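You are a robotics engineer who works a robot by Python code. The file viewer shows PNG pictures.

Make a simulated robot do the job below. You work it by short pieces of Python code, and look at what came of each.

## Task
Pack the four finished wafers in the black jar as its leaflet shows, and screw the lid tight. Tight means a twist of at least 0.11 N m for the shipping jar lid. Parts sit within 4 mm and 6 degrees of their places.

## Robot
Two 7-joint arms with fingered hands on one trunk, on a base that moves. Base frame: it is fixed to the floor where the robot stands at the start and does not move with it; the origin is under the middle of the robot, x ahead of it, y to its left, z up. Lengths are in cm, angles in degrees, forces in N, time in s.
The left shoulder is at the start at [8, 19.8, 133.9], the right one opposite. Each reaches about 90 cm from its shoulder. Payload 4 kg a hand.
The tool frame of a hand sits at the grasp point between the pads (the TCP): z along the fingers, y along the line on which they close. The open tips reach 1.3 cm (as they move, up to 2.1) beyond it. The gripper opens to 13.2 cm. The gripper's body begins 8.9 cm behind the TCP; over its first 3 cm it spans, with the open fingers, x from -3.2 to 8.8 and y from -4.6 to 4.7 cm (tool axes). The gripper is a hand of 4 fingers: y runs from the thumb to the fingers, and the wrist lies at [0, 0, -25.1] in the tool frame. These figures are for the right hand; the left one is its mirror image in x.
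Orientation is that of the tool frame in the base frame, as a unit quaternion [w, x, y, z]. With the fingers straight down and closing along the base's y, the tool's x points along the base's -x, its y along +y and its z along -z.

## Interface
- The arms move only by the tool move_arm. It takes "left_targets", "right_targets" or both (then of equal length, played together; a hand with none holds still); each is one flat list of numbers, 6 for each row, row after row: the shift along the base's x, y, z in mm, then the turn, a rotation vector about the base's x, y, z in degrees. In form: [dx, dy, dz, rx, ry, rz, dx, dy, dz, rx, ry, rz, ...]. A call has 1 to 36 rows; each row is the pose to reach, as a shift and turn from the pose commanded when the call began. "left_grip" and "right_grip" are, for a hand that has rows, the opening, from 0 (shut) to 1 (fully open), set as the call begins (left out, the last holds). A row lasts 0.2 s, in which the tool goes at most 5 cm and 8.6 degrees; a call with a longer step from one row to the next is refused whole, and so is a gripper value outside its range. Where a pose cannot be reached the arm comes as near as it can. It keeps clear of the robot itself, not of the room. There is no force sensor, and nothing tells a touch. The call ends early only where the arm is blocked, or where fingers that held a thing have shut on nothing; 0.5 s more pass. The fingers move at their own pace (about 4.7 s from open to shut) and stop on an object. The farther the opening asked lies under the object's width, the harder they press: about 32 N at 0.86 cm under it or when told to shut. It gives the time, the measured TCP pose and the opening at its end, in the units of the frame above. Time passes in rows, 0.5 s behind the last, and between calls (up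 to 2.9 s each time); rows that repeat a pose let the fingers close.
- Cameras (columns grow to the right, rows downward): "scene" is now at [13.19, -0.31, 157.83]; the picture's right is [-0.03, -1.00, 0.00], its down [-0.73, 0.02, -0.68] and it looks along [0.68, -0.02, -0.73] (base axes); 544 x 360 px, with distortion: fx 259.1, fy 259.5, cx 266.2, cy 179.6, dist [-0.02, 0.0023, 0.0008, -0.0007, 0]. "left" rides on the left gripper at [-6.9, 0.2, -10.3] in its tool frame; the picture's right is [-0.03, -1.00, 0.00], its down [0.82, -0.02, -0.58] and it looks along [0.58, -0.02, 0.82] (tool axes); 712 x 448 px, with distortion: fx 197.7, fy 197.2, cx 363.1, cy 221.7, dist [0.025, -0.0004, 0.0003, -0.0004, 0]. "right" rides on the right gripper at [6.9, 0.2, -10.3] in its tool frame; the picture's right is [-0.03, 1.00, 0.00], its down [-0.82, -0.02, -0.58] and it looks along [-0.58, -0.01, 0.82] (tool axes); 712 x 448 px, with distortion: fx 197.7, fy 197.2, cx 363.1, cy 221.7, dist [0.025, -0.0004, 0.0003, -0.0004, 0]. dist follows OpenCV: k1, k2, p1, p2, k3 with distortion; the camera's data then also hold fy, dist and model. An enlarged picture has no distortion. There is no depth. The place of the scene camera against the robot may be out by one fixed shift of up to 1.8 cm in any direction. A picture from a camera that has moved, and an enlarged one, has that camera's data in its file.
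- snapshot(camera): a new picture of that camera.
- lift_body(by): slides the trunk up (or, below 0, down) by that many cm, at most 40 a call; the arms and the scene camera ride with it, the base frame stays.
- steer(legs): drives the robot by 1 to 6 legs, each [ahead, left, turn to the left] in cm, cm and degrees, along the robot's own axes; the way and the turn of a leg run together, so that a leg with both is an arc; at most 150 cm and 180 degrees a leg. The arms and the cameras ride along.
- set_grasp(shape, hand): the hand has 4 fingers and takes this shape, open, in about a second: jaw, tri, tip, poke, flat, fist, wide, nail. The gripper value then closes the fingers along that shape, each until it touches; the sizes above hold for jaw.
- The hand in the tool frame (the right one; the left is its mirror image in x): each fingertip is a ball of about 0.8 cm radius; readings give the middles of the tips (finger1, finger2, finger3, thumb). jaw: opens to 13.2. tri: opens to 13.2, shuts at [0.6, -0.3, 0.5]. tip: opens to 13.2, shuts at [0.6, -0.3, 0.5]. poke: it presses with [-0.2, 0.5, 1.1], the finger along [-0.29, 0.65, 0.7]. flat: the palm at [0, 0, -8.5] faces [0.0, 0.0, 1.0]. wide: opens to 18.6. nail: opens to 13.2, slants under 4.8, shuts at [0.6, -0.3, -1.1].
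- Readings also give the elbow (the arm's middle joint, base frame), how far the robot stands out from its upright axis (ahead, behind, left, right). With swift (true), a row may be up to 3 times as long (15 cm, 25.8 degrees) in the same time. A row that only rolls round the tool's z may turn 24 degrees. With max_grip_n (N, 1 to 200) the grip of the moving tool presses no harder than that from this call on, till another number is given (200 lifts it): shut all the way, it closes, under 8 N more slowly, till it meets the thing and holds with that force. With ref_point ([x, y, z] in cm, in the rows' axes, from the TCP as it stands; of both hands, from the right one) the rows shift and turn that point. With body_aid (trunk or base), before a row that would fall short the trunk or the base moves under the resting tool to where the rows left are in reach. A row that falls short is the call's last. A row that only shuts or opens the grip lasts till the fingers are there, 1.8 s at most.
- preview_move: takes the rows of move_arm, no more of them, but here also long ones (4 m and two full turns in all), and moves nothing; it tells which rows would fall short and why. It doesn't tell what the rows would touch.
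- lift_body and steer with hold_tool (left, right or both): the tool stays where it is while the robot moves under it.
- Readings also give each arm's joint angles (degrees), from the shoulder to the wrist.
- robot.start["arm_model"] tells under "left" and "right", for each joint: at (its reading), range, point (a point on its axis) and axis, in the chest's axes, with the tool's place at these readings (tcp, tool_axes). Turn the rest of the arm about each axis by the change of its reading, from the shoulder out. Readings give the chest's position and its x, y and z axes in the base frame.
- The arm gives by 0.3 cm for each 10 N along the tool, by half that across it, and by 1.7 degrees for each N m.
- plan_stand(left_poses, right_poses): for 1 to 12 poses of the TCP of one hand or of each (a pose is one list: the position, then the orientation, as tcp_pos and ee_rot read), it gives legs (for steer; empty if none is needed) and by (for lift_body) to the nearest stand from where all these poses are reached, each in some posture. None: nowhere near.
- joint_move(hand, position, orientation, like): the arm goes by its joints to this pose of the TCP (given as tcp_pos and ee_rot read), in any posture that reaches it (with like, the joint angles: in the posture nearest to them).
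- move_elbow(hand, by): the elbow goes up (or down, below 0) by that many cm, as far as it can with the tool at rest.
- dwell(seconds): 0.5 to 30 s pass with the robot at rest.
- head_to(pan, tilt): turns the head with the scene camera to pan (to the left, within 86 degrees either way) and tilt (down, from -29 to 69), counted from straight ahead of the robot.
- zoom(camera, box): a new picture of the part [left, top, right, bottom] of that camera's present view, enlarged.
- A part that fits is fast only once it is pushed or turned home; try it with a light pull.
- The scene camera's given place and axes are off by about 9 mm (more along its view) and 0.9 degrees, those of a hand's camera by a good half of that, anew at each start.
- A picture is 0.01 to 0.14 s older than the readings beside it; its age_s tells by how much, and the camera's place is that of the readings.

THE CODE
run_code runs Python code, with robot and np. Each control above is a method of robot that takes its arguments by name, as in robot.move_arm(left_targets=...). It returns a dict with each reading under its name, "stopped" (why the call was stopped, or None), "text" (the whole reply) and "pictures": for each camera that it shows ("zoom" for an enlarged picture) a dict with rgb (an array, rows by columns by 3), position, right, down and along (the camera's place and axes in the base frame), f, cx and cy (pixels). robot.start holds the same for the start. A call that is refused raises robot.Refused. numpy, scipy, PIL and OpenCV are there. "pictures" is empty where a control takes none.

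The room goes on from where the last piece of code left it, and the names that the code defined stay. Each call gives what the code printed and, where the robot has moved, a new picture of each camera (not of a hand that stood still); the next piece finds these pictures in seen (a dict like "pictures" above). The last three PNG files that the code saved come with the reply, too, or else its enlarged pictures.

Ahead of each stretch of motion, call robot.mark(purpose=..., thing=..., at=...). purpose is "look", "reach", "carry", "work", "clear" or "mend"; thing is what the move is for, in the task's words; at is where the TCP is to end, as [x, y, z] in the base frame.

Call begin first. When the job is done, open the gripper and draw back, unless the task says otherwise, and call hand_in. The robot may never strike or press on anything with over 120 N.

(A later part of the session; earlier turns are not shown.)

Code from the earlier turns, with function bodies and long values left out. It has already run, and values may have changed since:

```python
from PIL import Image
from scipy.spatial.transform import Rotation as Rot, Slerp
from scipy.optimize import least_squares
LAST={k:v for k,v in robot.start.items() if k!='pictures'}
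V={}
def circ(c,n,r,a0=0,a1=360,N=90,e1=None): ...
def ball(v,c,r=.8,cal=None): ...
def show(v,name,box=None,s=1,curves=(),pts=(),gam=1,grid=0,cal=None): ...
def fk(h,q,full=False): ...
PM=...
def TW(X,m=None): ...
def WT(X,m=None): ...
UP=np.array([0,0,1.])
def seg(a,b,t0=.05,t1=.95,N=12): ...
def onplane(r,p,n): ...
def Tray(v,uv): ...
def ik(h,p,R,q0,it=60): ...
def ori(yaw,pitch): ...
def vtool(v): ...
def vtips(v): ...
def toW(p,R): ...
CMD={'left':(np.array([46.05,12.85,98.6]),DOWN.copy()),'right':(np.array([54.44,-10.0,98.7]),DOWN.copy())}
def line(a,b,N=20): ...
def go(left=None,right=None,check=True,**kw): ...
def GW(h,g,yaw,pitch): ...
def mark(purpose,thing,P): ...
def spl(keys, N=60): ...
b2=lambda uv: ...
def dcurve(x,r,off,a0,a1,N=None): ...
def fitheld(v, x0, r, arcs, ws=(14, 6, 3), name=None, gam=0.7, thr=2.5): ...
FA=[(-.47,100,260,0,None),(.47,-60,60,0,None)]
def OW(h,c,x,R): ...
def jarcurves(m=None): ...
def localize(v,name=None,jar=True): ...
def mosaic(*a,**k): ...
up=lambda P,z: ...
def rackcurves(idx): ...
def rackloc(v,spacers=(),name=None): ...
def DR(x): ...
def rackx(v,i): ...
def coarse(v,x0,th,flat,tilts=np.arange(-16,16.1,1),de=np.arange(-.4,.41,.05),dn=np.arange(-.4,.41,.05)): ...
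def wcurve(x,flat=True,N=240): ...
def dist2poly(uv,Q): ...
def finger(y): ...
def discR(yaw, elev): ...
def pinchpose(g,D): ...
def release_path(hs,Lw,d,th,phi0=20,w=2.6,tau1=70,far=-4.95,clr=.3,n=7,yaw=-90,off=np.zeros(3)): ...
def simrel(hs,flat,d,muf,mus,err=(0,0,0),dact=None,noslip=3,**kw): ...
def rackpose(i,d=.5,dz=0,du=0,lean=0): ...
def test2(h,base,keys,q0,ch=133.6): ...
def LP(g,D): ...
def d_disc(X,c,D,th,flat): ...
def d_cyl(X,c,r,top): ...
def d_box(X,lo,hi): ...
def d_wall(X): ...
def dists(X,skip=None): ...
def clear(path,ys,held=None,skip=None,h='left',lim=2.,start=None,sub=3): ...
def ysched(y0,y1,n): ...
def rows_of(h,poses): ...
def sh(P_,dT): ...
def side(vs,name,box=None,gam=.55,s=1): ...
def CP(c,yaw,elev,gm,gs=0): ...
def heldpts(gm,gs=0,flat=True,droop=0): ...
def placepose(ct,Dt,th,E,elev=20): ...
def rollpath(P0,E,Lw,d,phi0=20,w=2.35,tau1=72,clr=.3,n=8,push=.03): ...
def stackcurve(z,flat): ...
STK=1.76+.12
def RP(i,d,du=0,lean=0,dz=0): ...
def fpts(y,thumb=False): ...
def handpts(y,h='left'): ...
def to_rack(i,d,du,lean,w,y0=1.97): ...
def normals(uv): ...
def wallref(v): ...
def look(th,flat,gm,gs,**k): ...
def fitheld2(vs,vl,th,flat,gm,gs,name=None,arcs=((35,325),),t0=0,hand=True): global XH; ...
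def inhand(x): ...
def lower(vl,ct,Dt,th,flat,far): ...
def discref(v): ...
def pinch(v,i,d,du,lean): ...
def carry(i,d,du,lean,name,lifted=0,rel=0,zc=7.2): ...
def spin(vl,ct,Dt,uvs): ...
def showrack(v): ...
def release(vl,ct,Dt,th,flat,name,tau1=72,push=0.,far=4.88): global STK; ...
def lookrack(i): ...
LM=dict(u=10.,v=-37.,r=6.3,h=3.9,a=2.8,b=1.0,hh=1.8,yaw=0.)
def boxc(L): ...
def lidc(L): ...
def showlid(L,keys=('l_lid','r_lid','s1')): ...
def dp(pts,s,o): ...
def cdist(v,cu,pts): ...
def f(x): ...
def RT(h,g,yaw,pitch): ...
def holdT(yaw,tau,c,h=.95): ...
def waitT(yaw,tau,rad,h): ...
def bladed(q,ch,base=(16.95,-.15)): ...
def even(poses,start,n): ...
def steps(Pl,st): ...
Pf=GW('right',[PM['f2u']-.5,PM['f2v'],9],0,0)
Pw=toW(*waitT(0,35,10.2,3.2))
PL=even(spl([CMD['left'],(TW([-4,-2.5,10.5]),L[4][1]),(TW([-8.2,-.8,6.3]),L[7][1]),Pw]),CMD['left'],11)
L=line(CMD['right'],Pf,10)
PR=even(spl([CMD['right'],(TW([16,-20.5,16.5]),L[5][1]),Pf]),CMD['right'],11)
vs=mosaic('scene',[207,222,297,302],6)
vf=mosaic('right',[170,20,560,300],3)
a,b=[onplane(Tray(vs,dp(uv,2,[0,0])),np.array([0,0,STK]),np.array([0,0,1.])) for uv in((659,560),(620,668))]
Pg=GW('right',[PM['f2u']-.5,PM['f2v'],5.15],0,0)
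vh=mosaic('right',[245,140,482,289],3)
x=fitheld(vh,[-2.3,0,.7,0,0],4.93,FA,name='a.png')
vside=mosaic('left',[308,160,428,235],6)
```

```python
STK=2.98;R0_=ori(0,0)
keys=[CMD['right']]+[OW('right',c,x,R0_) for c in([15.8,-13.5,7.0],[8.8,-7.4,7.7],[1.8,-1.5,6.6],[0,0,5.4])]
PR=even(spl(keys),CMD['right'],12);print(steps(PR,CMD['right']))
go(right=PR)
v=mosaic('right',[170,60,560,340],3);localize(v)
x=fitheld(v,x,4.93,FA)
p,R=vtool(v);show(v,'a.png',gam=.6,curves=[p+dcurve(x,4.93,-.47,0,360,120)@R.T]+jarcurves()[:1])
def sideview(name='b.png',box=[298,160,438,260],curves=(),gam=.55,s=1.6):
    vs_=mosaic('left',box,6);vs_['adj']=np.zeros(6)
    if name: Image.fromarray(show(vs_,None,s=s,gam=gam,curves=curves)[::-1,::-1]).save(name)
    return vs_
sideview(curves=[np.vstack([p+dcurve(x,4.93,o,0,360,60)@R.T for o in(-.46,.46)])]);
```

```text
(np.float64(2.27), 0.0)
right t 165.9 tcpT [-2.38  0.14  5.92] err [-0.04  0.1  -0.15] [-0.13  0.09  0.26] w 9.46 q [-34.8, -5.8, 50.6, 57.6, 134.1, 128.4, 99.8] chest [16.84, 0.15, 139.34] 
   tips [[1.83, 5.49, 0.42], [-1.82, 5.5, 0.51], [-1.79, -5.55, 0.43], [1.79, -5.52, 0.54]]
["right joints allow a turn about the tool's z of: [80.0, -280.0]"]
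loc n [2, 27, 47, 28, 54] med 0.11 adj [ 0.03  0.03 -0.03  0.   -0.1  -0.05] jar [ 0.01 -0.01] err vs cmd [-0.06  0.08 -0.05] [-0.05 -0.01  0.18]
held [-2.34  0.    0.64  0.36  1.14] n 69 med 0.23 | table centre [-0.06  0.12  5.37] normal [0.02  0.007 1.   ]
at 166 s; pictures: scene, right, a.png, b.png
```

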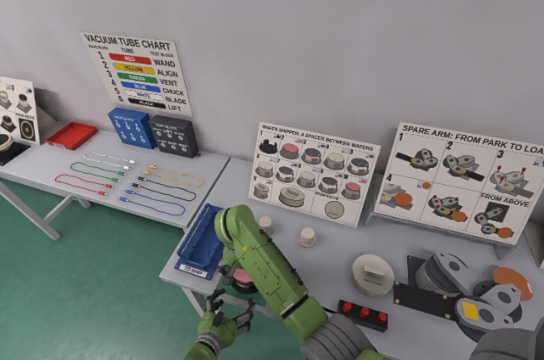

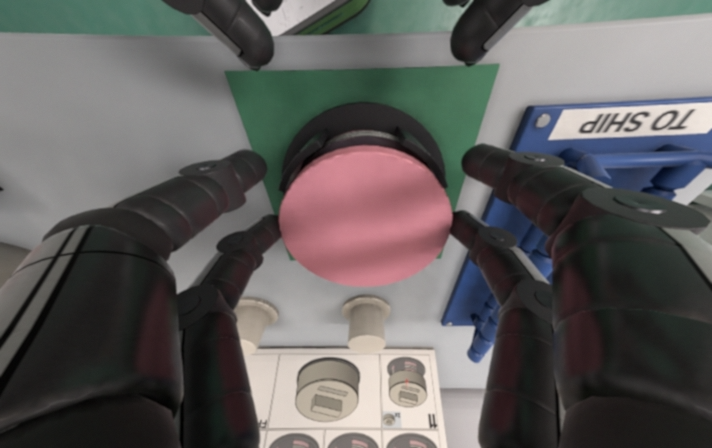

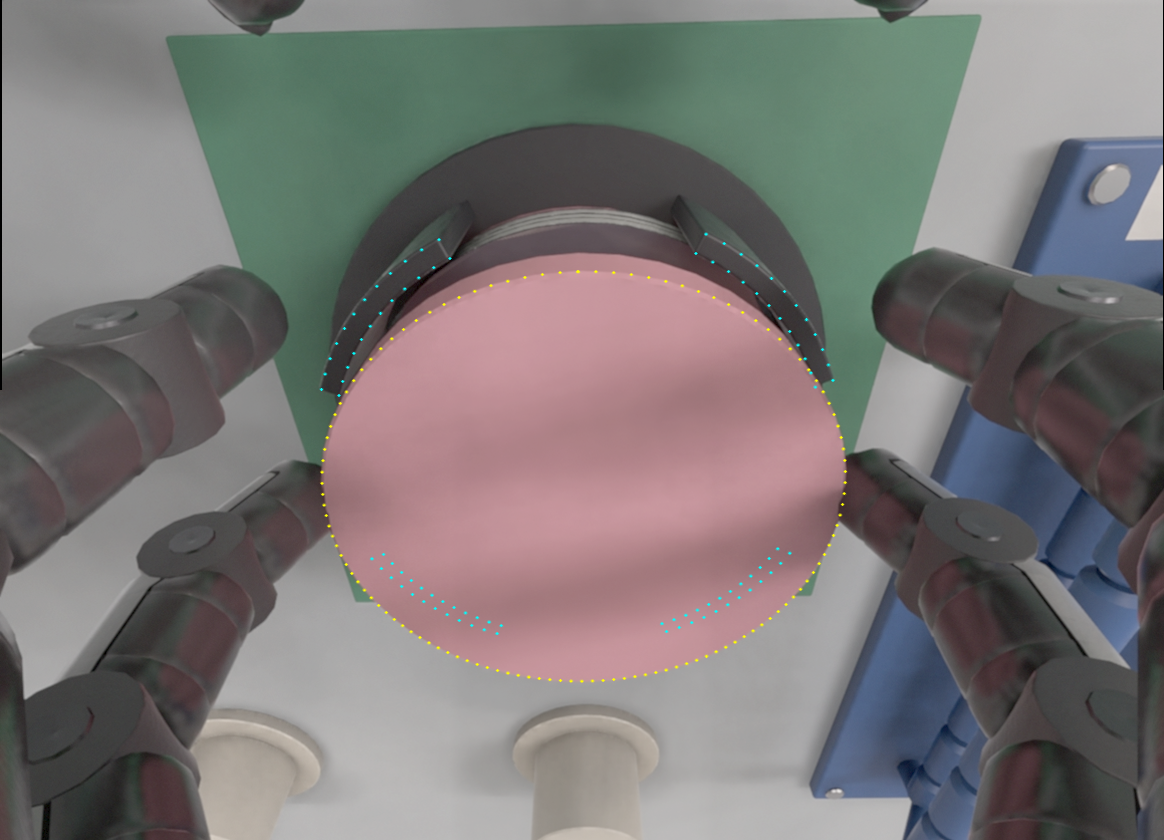

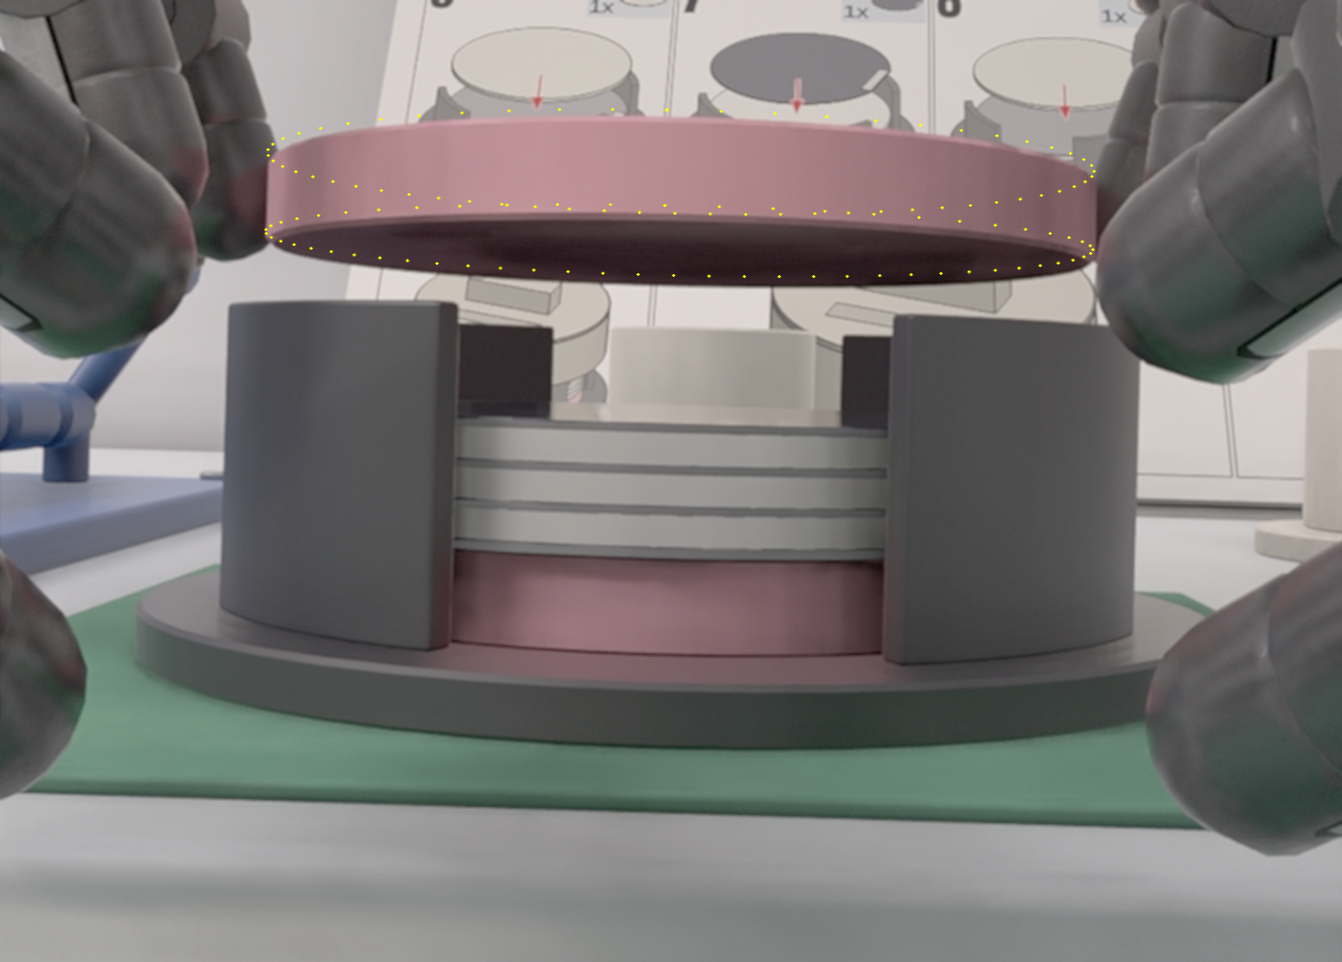

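```python
CMD['right']=vtool(v);R1_=ori(0,1.2)
PR=[OW('right',[0,0.0,z],x,R1_) for z in(5.1,4.6,4.1,3.78,3.65)]
clear(PR,5.5,h='right',lim=1)
go(right=PR)
v=mosaic('right',[170,60,560,340],3);localize(v)
x=fitheld(v,x,4.93,FA,ws=(6,3))
p,R=vtool(v);show(v,'a.png',gam=.6,curves=[p+dcurve(x,4.93,-.47,0,360,120)@R.T]+jarcurves()[:1]);sideview();
```

```text
clearance [((0.14, 4), ('hand', 'stack')), ((0.55, 4), ('hand', 'wall'))]
right t 168.0 tcpT [-2.29 -0.01  4.11] err [ 0.06 -0.01 -0.14] [-0.15  0.12  0.12] w 9.45 q [-35.1, -5.9, 48.7, 57.0, 136.3, 123.3, 103.0] chest [16.82, 0.11, 139.36] 
   tips [[1.83, 5.49, 0.42], [-1.82, 5.5, 0.51], [-1.79, -5.55, 0.43], [1.79, -5.52, 0.54]]
["right joints allow a turn about the tool's z of: [70.0, -290.0]"]
loc n [7, 32, 10, 32, 47] med 0.08 adj [ 0.02  0.01  0.01  0.   -0.08  0.04] jar [ 0.01 -0.01] err vs cmd [ 0.12 -0.   -0.04] [-0.09  0.12  0.17]
held [-2.34  0.02  0.64  0.24  1.17] n 62 med 0.14 | table centre [0.12 0.02 3.62] normal [0.002 0.006 1.   ]
at 168 s; pictures: scene, right, a.png, b.png
```

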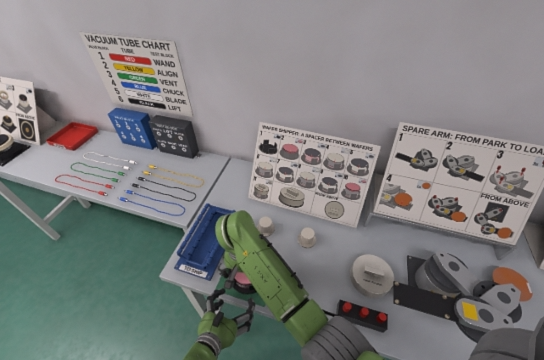

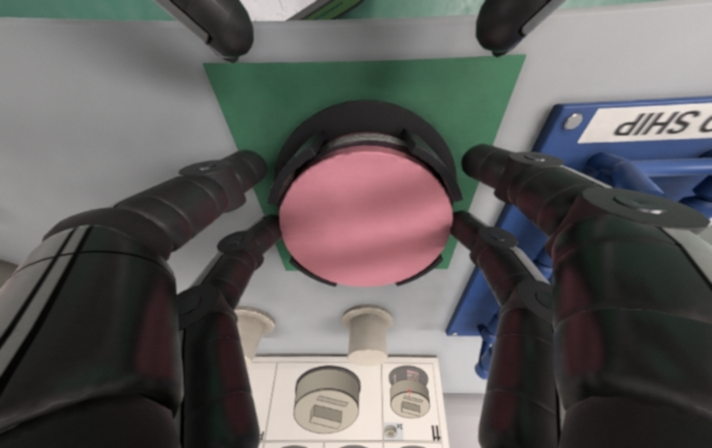

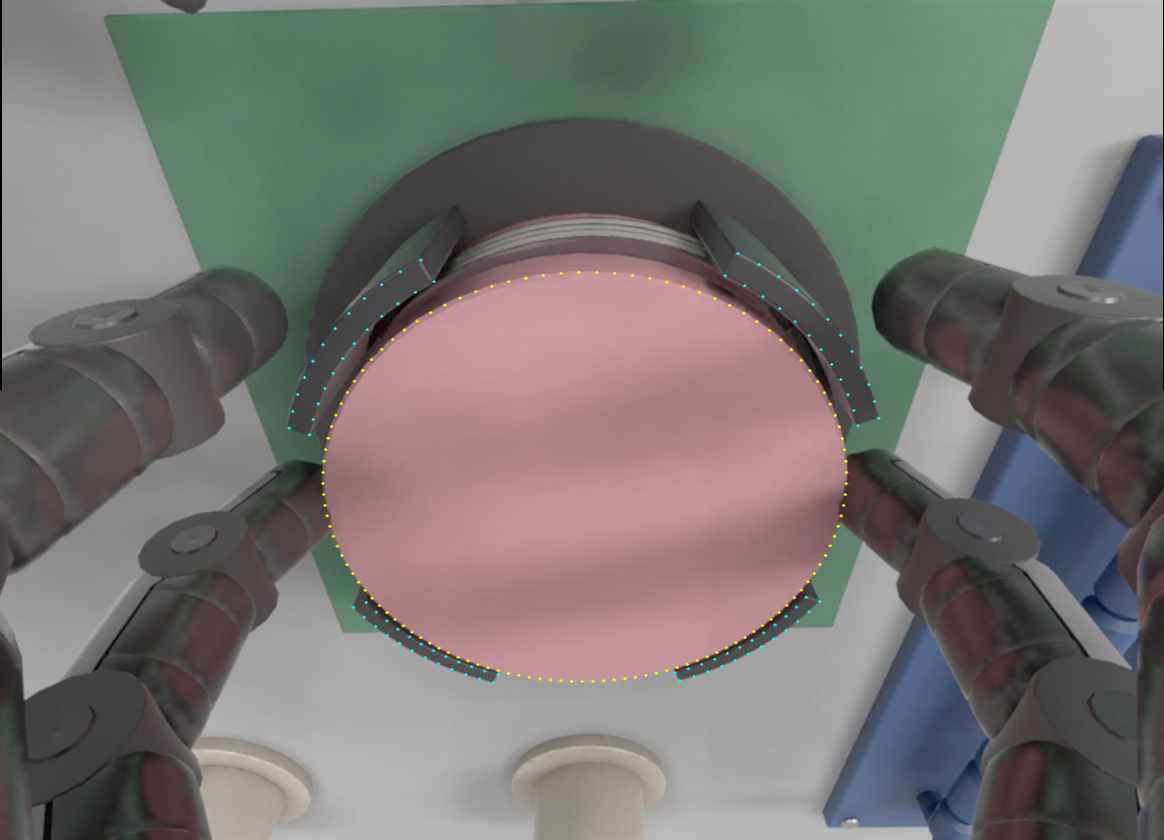

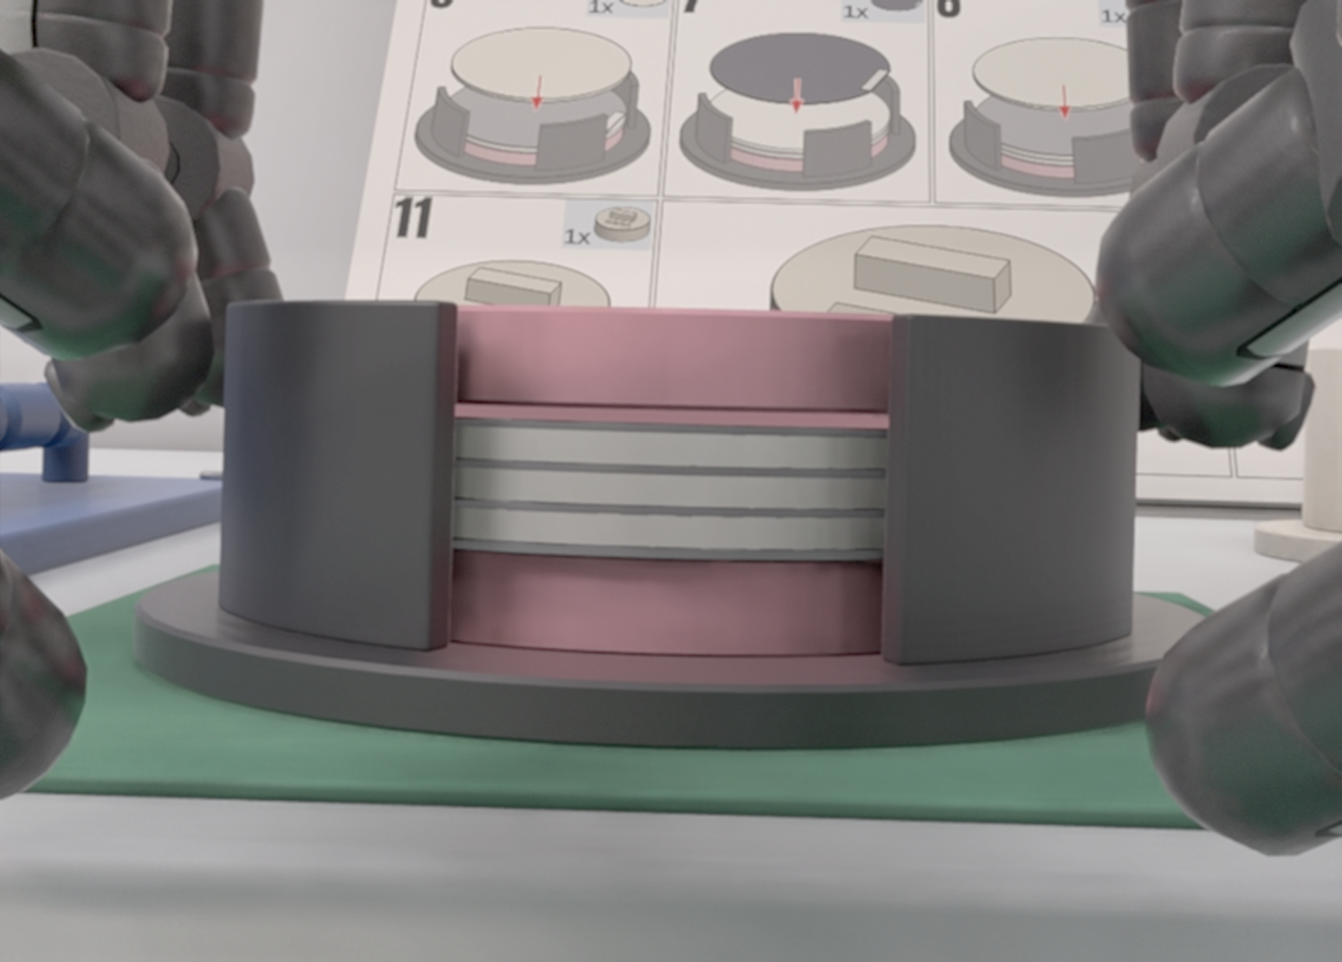

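```python
C0=CMD['right'];mark('clear','top foam',up(C0,3))
P1=sh(C0,[-.06,0,-.03])
go(right=[P1]*3+[up(C0,z) for z in(.4,1.5,3)],right_grip=10.7/13.2)
STK=3.9
vsd0=sideview(curves=[TW(circ([0,0,STK],UP,4.93,100,260,60))])
v=mosaic('right',[170,60,560,340],3);localize(v);show(v,'a.png',gam=.6,curves=[TW(circ([0,0,STK],UP,4.93,0,360,100))]+jarcurves()[:1]);
```

```text
right t 170.1 tcpT [-2.28 -0.1   7.28] err [ 0.07 -0.1   0.03] [-0.04  0.14  0.12] w 10.62 q [-34.9, -7.5, 53.6, 57.6, 132.4, 129.6, 98.9] chest [16.8, 0.1, 139.36] 
   tips [[1.81, 6.23, 0.5], [-1.83, 6.16, 0.52], [-1.79, -6.11, 0.49], [1.68, -6.12, 0.56]]
["right joints allow a turn about the tool's z of: [80.0, -280.0]"]
loc n [17, 50, 16, 50, 64] med 0.12 adj [ 0.12 -0.08 -0.02  0.02 -0.13 -0.02] jar [ 0.   -0.01] err vs cmd [ 0.18 -0.1   0.01] [0.03 0.05 0.19]
at 170 s; pictures: scene, right, b.png, a.png
```

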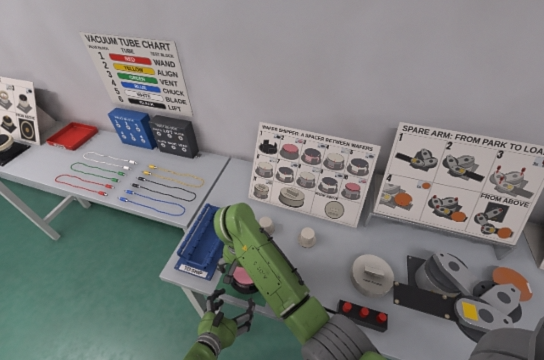

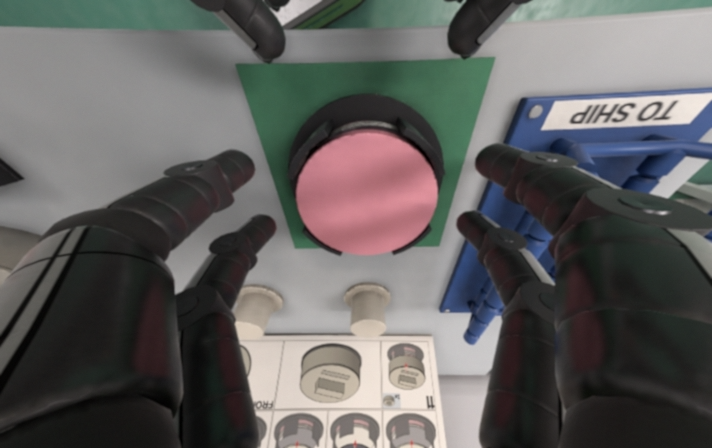

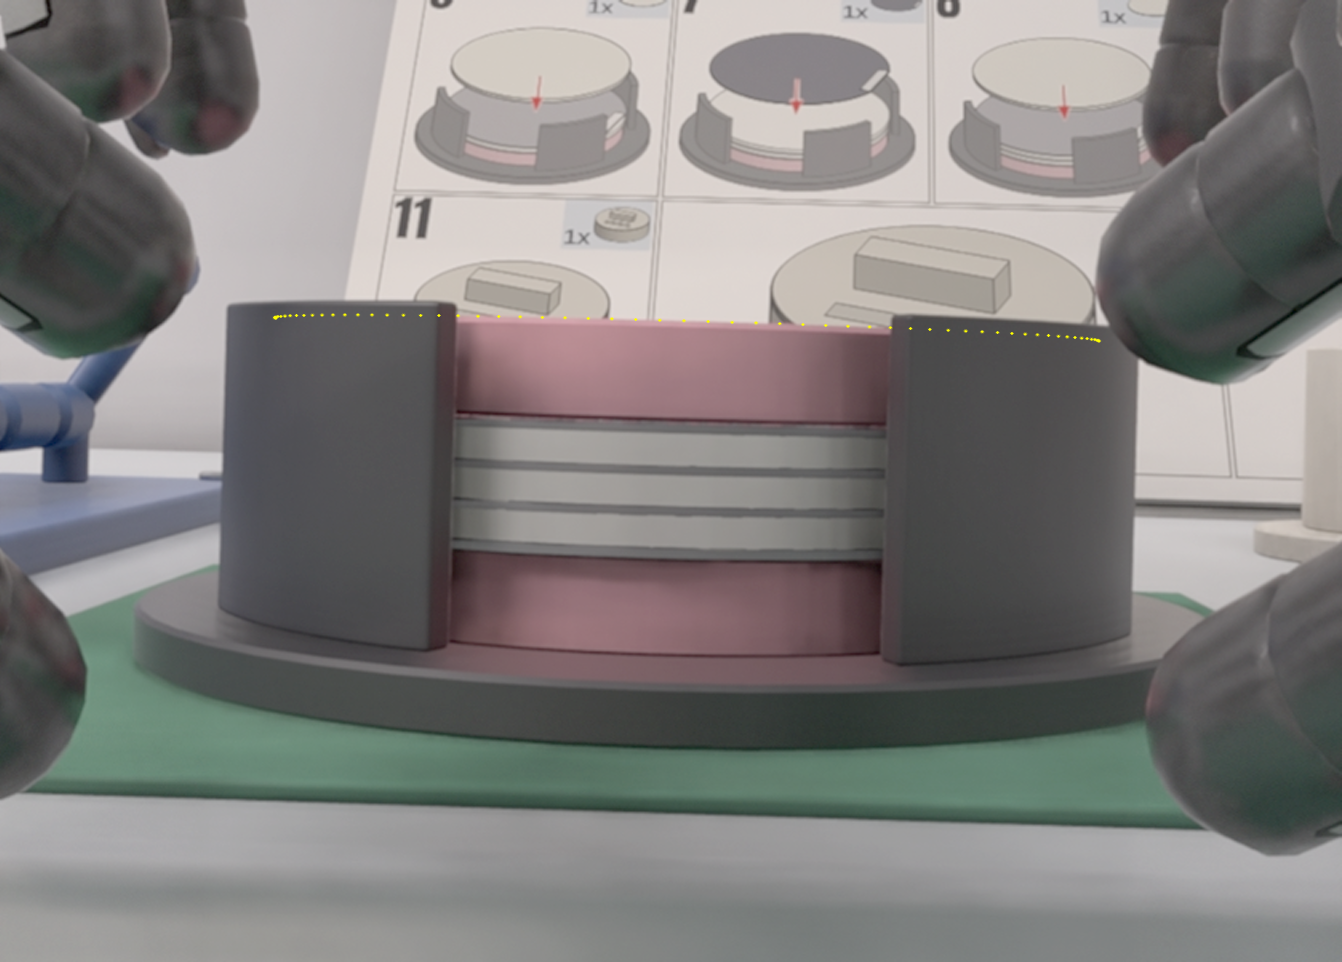

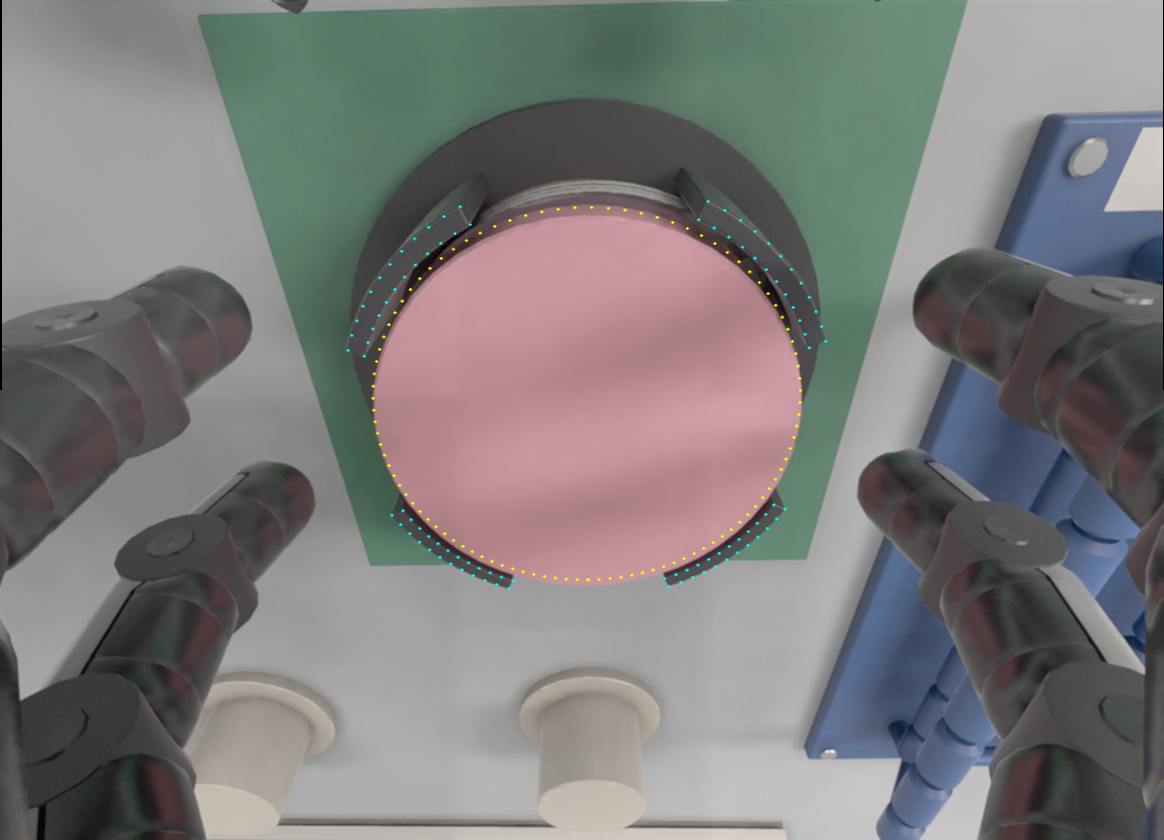

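```python
for nm,uv in(('link tip',(545,150)),('link tip2',(580,132)),('hub left',(494,225)),('disc left',(518,205)),('wrist link',(668,405))):
    print(nm,[onplane(Tray(V['s_sp'],dp(uv,1.6,[0,0])),np.array([0,0,h]),np.array([0,0,1.])).round(1).tolist() for h in(6,10,14,18,22)])
LU,LV=LM['u'],LM['v']
def RW(p,yaw): return toW(np.array(p,float),ori(yaw,0))
CMD['right']=vtool(v)
keys=[CMD['right'],RW([1.5,-8,9.6],21),RW([7.5,-22,10.8],60),RW([9.8,-33,9.6],85),RW([LU,LV,7.8],90)]
PR=even(spl(keys),CMD['right'],15);print(steps(PR,CMD['right']))
clear(PR,np.maximum(6.2-.28*np.arange(1,16),2.6),h='right',lim=6)
print(robot.preview_move(right_targets=rows_of('right',PR))['text'])
q=np.array(LAST['right_joint angles']);O=np.array(LAST['chest position'])
for P_ in PR+[RW([LU,LV,5.1],90)]:
    q,e=ik('right',P_[0]-O,P_[1],q);print(q.round(0),bladed(q,O[2]))
```

```text
link tip [[21.2, -54.2, 6.0], [18.2, -52.0, 10.0], [15.1, -49.8, 14.0], [12.0, -47.6, 18.0], [8.9, -45.4, 22.0]]
link tip2 [[23.3, -56.5, 6.0], [20.1, -54.1, 10.0], [16.9, -51.8, 14.0], [13.6, -49.4, 18.0], [10.4, -47.1, 22.0]]
hub left [[14.9, -50.6, 6.0], [12.2, -48.6, 10.0], [9.4, -46.6, 14.0], [6.7, -44.6, 18.0], [4.0, -42.6, 22.0]]
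disc left [[16.7, -52.2, 6.0], [13.9, -50.1, 10.0], [11.1, -48.0, 14.0], [8.2, -45.9, 18.0], [5.4, -43.8, 22.0]]
wrist link [[6.5, -58.2, 6.0], [4.3, -55.8, 10.0], [2.1, -53.3, 14.0], [-0.2, -50.9, 18.0], [-2.4, -48.4, 22.0]]
(np.float64(2.96), 7.69)
clearance [((0.28, 14), ('hand', 'lid')), ((2.15, 0), ('hand', 'wall')), ((2.28, 0), ('hand', 'stack')), ((4.16, 13), ('hand', 'blade')), ((5.0, 6), ('hand', 'foam2')), ((5.19, 0), ('hand', 'rail')), ((5.34, 0), ('hand', 'flange')), ((6.0, 0), ('hand', 'table'))]
every row is in reach
right fingertips at the last pose, as now bent (base frame): [[52.3, -33.0, 92.3], [53.6, -29.6, 92.3], [65.0, -34.1, 92.3], [63.7, -37.4, 92.3]]
[-33. -10.  57.  58. 132. 131.  91.] (np.float64(20.6), array([-13., -18.,  28.]))
[-30. -14.  60.  59. 131. 132.  82.] (np.float64(20.1), array([-13., -20.,  28.]))
[-26. -17.  64.  59. 130. 134.  72.] (np.float64(19.5), array([-13., -21.,  29.]))
[-23. -20.  68.  58. 130. 135.  61.] (np.float64(18.8), array([-12., -22.,  29.]))
[-19. -23.  71.  58. 130. 135.  50.] (np.float64(18.0), array([-12., -24.,  30.]))
[-14. -26.  74.  57. 130. 134.  38.] (np.float64(17.0), array([-12., -25.,  30.]))
[-10. -28.  77.  56. 131. 133.  27.] (np.float64(16.1), array([-11., -27.,  30.]))
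[ -5. -30.  79.  55. 131. 132.  16.] (np.float64(15.4), array([-11., -28.,  31.]))
[ -1. -32.  82.  54. 132. 131.   4.] (np.float64(14.7), array([-11., -30.,  31.]))
[  4. -33.  84.  53. 133. 130.  -7.] (np.float64(14.1), array([-11., -31.,  31.]))
[  8. -34.  86.  51. 134. 129. -18.] (np.float64(13.6), array([-11., -32.,  31.]))
[ 12. -34.  86.  50. 135. 127. -27.] (np.float64(13.0), array([-10., -33.,  31.]))
[ 16. -34.  86.  49. 136. 125. -34.] (np.float64(12.2), array([-10., -35.,  31.]))
[ 20. -34.  85.  48. 137. 123. -39.] (np.float64(11.5), array([-10., -35.,  31.]))
[ 22. -33.  84.  47. 139. 121. -43.] (np.float64(10.8), array([-10., -36.,  30.]))
[ 22. -32.  80.  47. 141. 116. -40.] (np.float64(8.9), array([-10., -36.,  29.]))
at 170 s; pictures: scene
```

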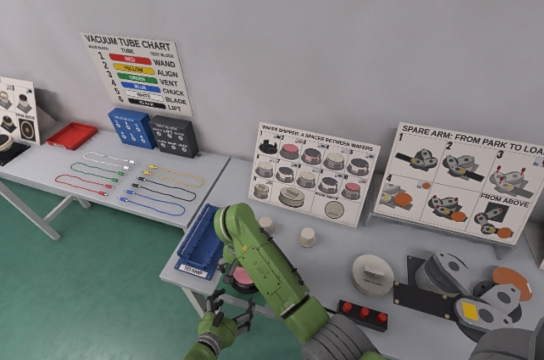

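```python
mark('reach','lid',RW([LU,LV,5.1],90))
go(right=PR,right_grip=3.6/13.2,max_grip_n=200)
print(bladed(LAST['right_joint angles'],LAST['chest position'][2]))
v=mosaic('right',[190,60,540,330],3);v['adj']=np.zeros(6)
show(v,'a.png',gam=.8,curves=lidc(LM)+[np.vstack([ball(v,c) for c in vtips(v)])])
sideview('b.png',[0,170,260,448],gam=.7,s=.4);
```

```text
right t 173.6 tcpT [ 10.07 -36.5    7.67] err [ 0.02  0.04 -0.13] [ 0.32  0.06 -0.2 ] w 3.72 q [22.5, -32.6, 81.6, 49.0, 138.6, 121.3, -42.8] chest [16.78, -0.14, 139.63] 
   tips [[1.78, 2.61, 0.51], [-1.82, 2.53, 0.52], [-1.81, -2.58, 0.54], [1.75, -2.6, 0.5]]
["right joints allow a turn about the tool's z of: [240.0, -130.0]"]
(np.float64(10.6), array([-10., -36.,  30.]))
at 174 s; pictures: scene, right, a.png, b.png
```

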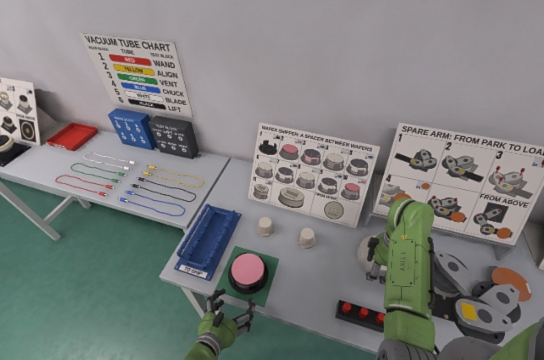

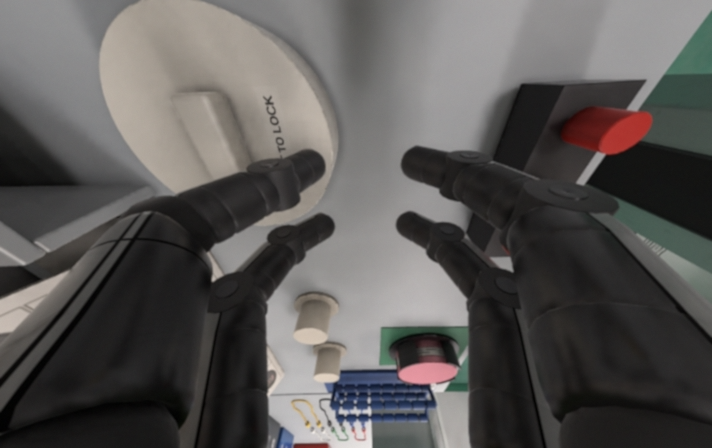

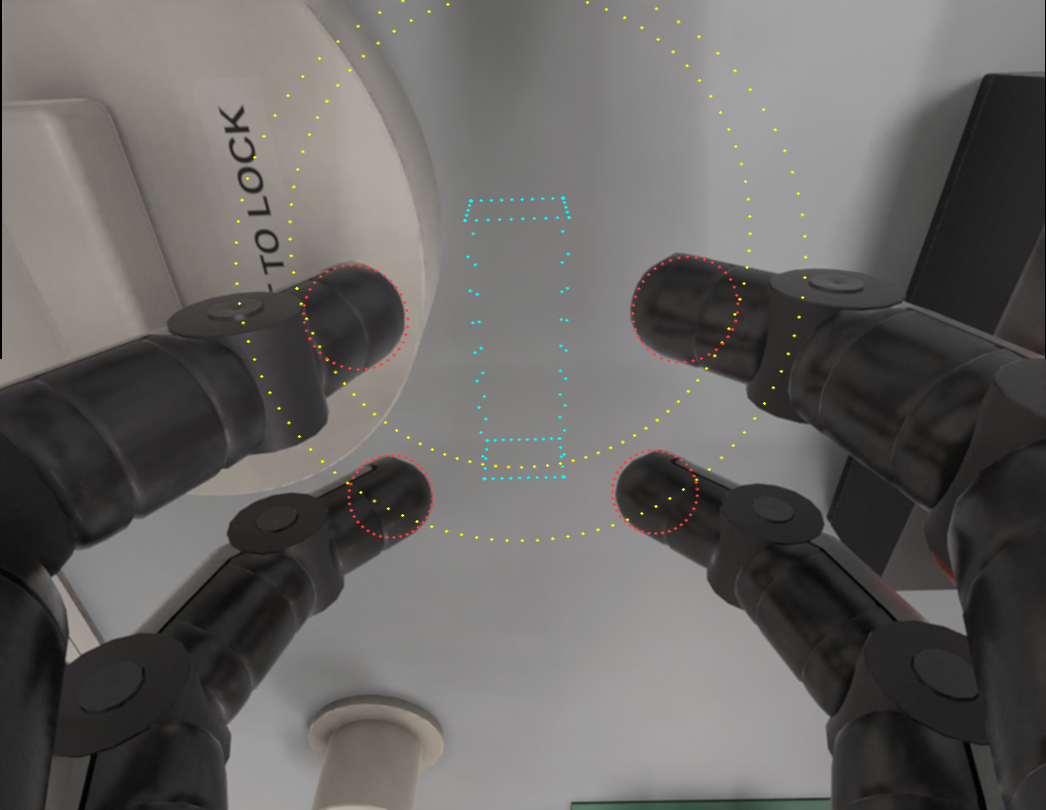

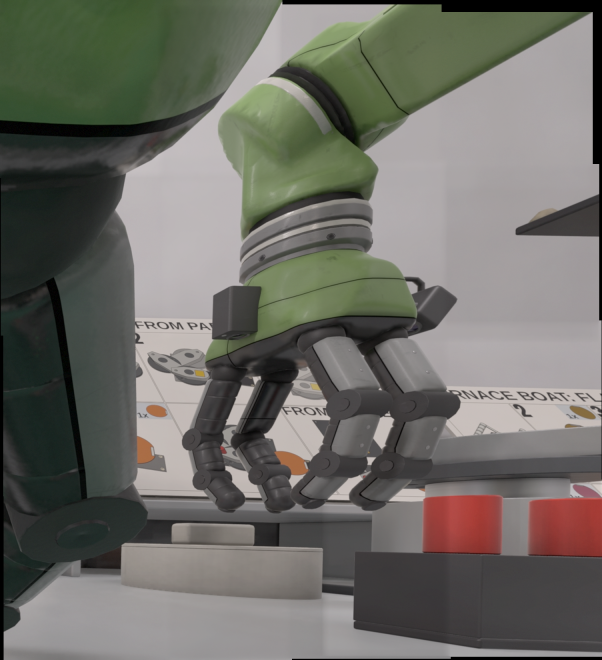

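```python
print(LM,LAST['right_tcp_pos'],LAST['robot x, y, heading'],TW([LU,LV,0]))
vv=mosaic('right',[80,0,680,420],2);vv['adj']=np.zeros(6)
peds=TW(np.vstack([circ([17.5,v_,4.45],UP,1.9,0,360,30) for v_ in(0,-15)]+[circ([-2.3,-30,5.7],UP,1,0,360,20),circ([0,0,4.1],UP,5.5,0,360,40)]))
show(vv,'a.png',gam=.8,curves=lidc(LM)+[peds])
sideview('b.png',[0,170,260,330],curves=lidc(LM),gam=.7,s=.8)
vs=mosaic('scene',[280,200,470,345],6);vs['adj']=np.zeros(6);show(vs,'c.png',gam=.8,curves=lidc(LM)+[peds]);
```

```text
{'u': np.float64(10.047266998965734), 'v': np.float64(-36.53582647093377), 'r': np.float64(6.099500027643923), 'h': np.float64(3.666472899141265), 'a': 2.75, 'b': 0.9, 'hh': 1.65, 'yaw': 0.0} [58.78, -33.6, 92.72] [16.92, -0.15, 0.2] [ 58.747 -33.63   85.051]
at 174 s; pictures: a.png, b.png, c.png
```

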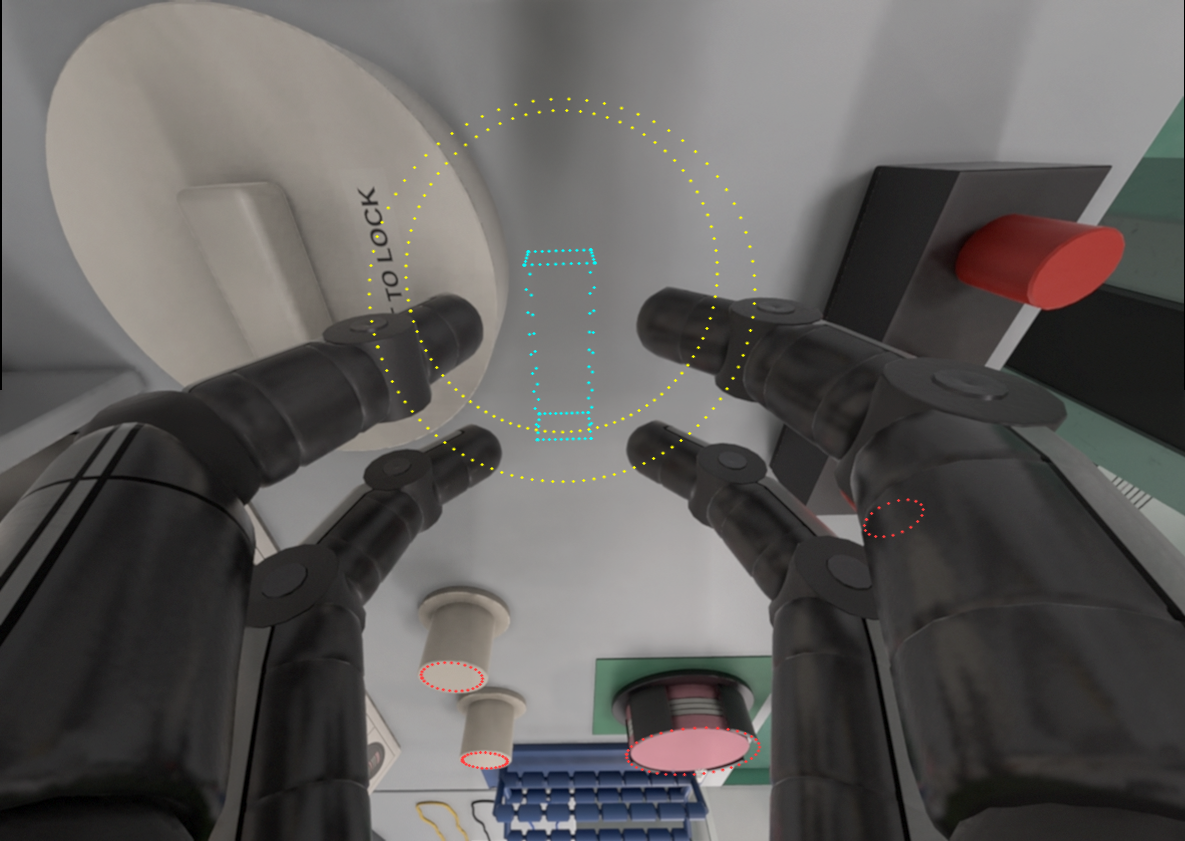

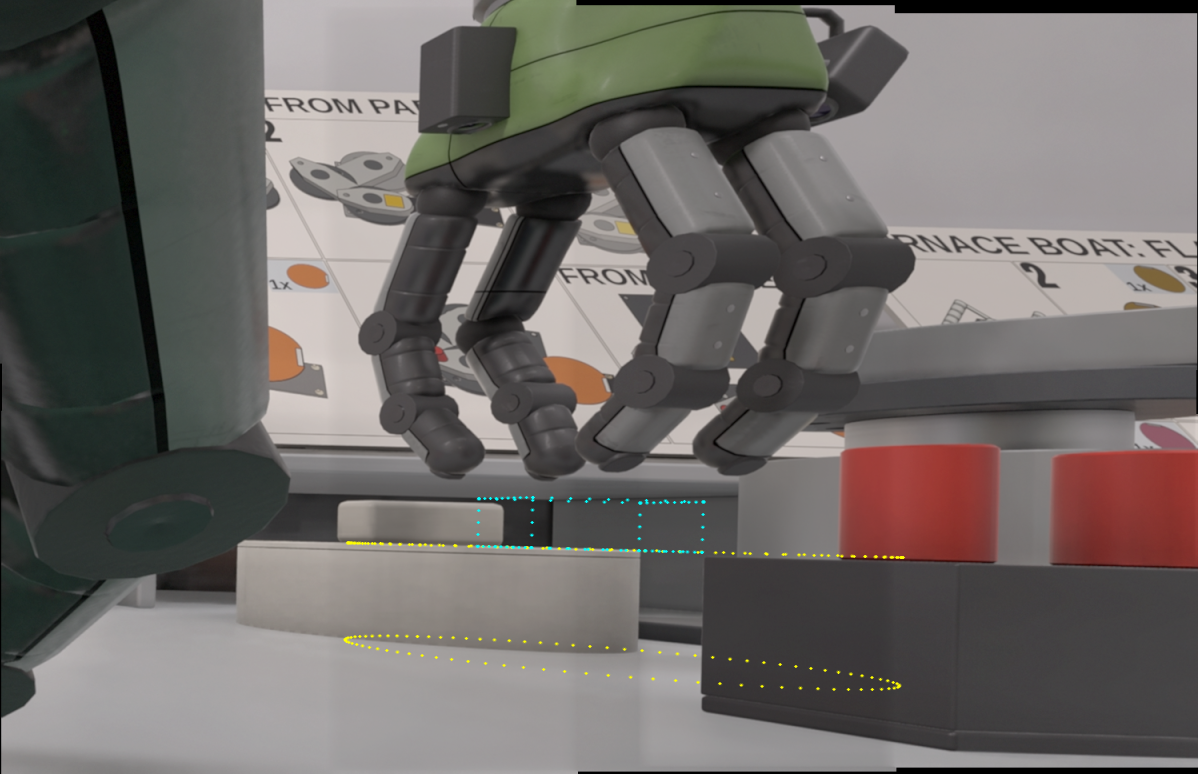

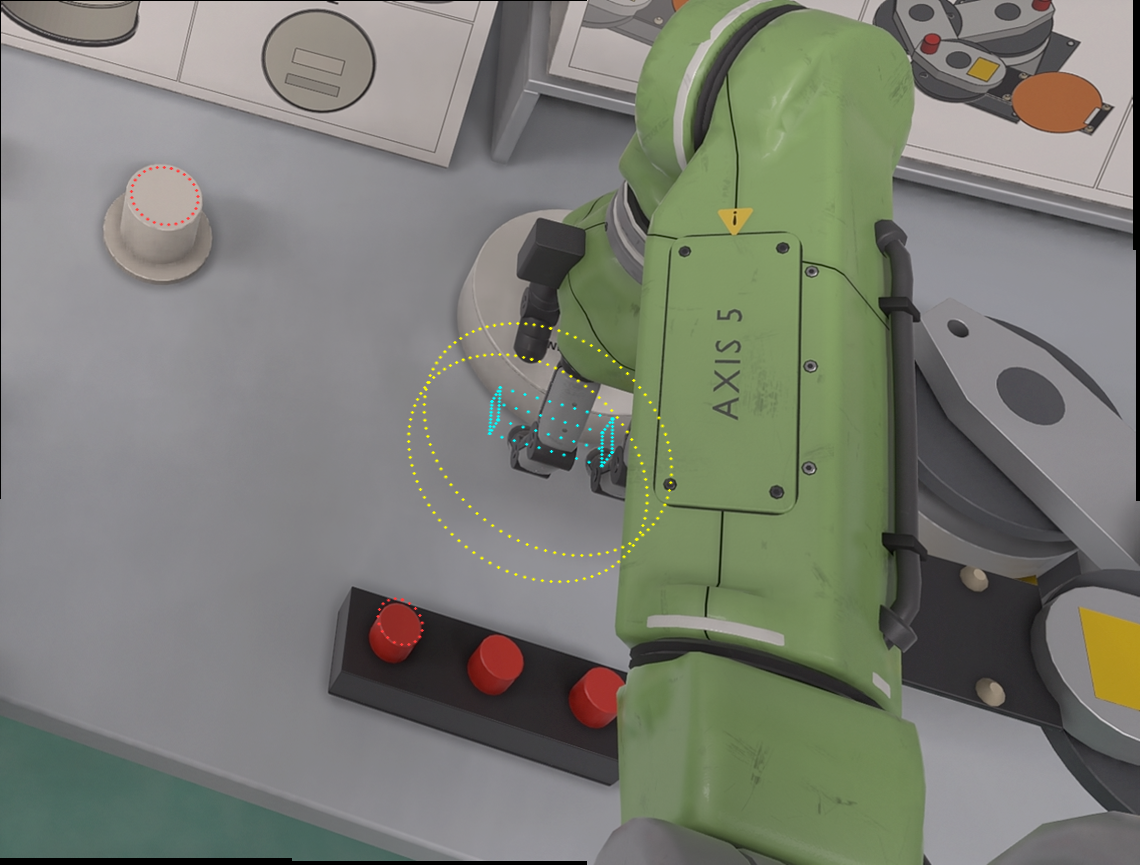

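```python
def fitlid(v,pts):
    X=np.array([onplane(Tray(v,np.array(p,float)),np.array([0,0,LM['h']]),np.array([0,0,1.])) for p in pts])
    s=least_squares(lambda c:np.linalg.norm(X[:,:2]-c,axis=1)-LM['r'],X[:,:2].mean(0));print(s.x.round(2),s.fun.round(2));return s.x
c=fitlid(vv,[(165,2),(80,40),(46,140),(70,240),(130,335),(185,392),(380,449),(450,418),(495,290),(470,215),(410,130),(330,60),(250,18)])
LM.update(u=c[0],v=c[1])
for p in[(180,188),(272,183),(243,362),(322,335)]: print(onplane(Tray(vv,np.array(p,float)),np.array([0,0,5.25]),np.array([0,0,1.])).round(2))
vz=mosaic('right',[90,0,350,235],3);vz['adj']=np.zeros(6);show(vz,'a.png',s=1.3,gam=1,curves=lidc(LM))
LU,LV=LM['u'],LM['v'];q=np.array(LAST['right_joint angles']);O=np.array(LAST['chest position'])
for P_ in [RW([14,LV,7.8],90),RW([LU,LV,7.5],90),RW([LU,LV,5.1],90)]:
    q,e=ik('right',P_[0]-O,P_[1],q);print(q.round(0),bladed(q,O[2]),WT(fk('right',q,True)[2][3]+O).round(0))
```

```text
[ 18.21 -38.28] [ 0.1   0.09 -0.01 -0.12 -0.14  0.09 -0.07 -0.03  0.08 -0.03 -0.14 -0.11 -0.01]
[ 18.84 -41.17   5.25]
[ 16.65 -41.21   5.25]
[ 19.51 -36.8    5.25]
[ 16.85 -37.56   5.25]
[ 24. -21.  77.  41. 139. 120. -44.] (np.float64(10.3), array([ -6., -37.,  30.])) [-17. -36.  33.]
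[ 24.  -8.  70.  34. 140. 118. -43.] (np.float64(10.4), array([ -2., -37.,  31.])) [-12. -37.  33.]
[ 24.  -7.  66.  34. 143. 113. -40.] (np.float64(9.0), array([ -2., -37.,  29.])) [-12. -37.  32.]
at 174 s; pictures: a.png
```

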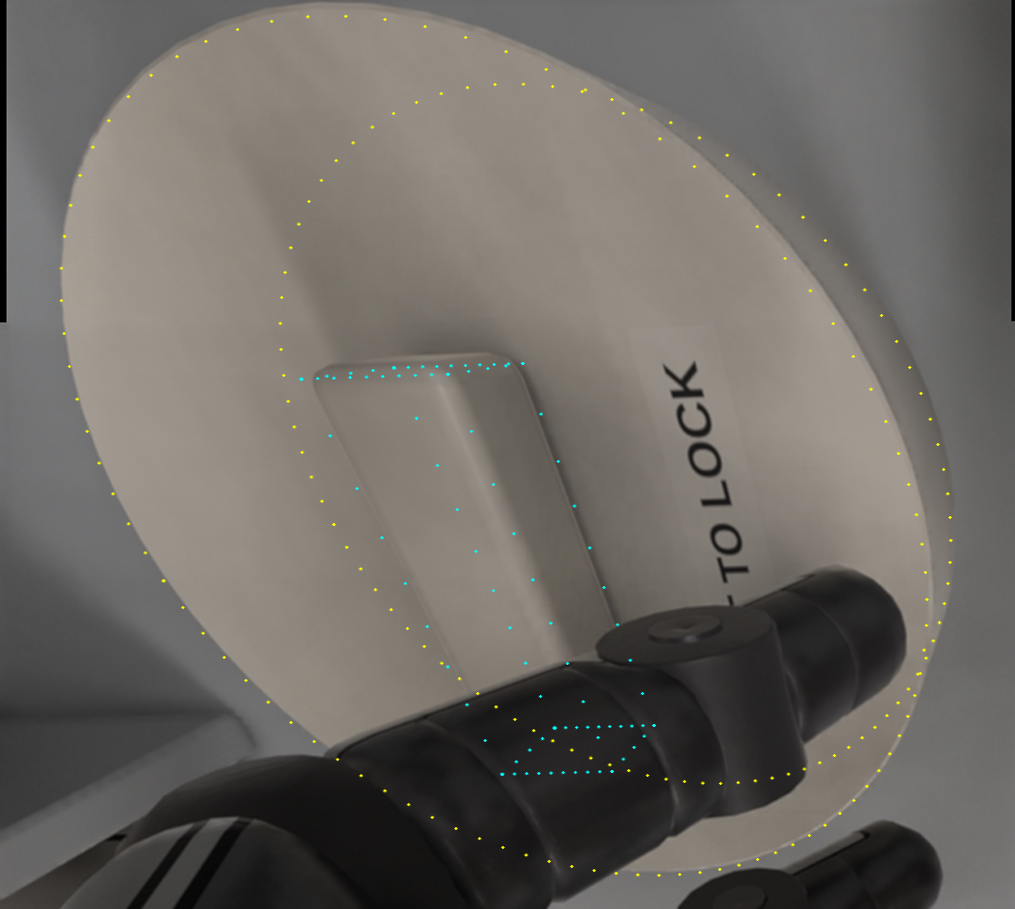

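```python
cs=[]
for h in(11,13,15):
    X=np.array([onplane(Tray(vs,np.array(uv,float)),np.array([0,0,h]),np.array([0,0,1.])) for uv in((921,314),(952,298),(975,400),(1100,530))]);print(h,X.round(1).tolist())
    cs.append(TW(np.vstack([seg(X[1],X[0],0,1,5),seg(X[0],X[2],0,1,10),seg(X[2],X[3],0,1,15)])))
sideview('b.png',[0,170,200,300],curves=cs+lidc(LM),gam=.7,s=1);
```

```text
11 [[17.9, -51.9, 11.0], [19.3, -53.5, 11.0], [13.9, -53.8, 11.0], [9.0, -58.2, 11.0]]
13 [[16.5, -50.9, 13.0], [17.8, -52.4, 13.0], [12.6, -52.7, 13.0], [7.8, -57.0, 13.0]]
15 [[15.1, -49.9, 15.0], [16.4, -51.4, 15.0], [11.3, -51.7, 15.0], [6.7, -55.8, 15.0]]
at 174 s; pictures: b.png
```

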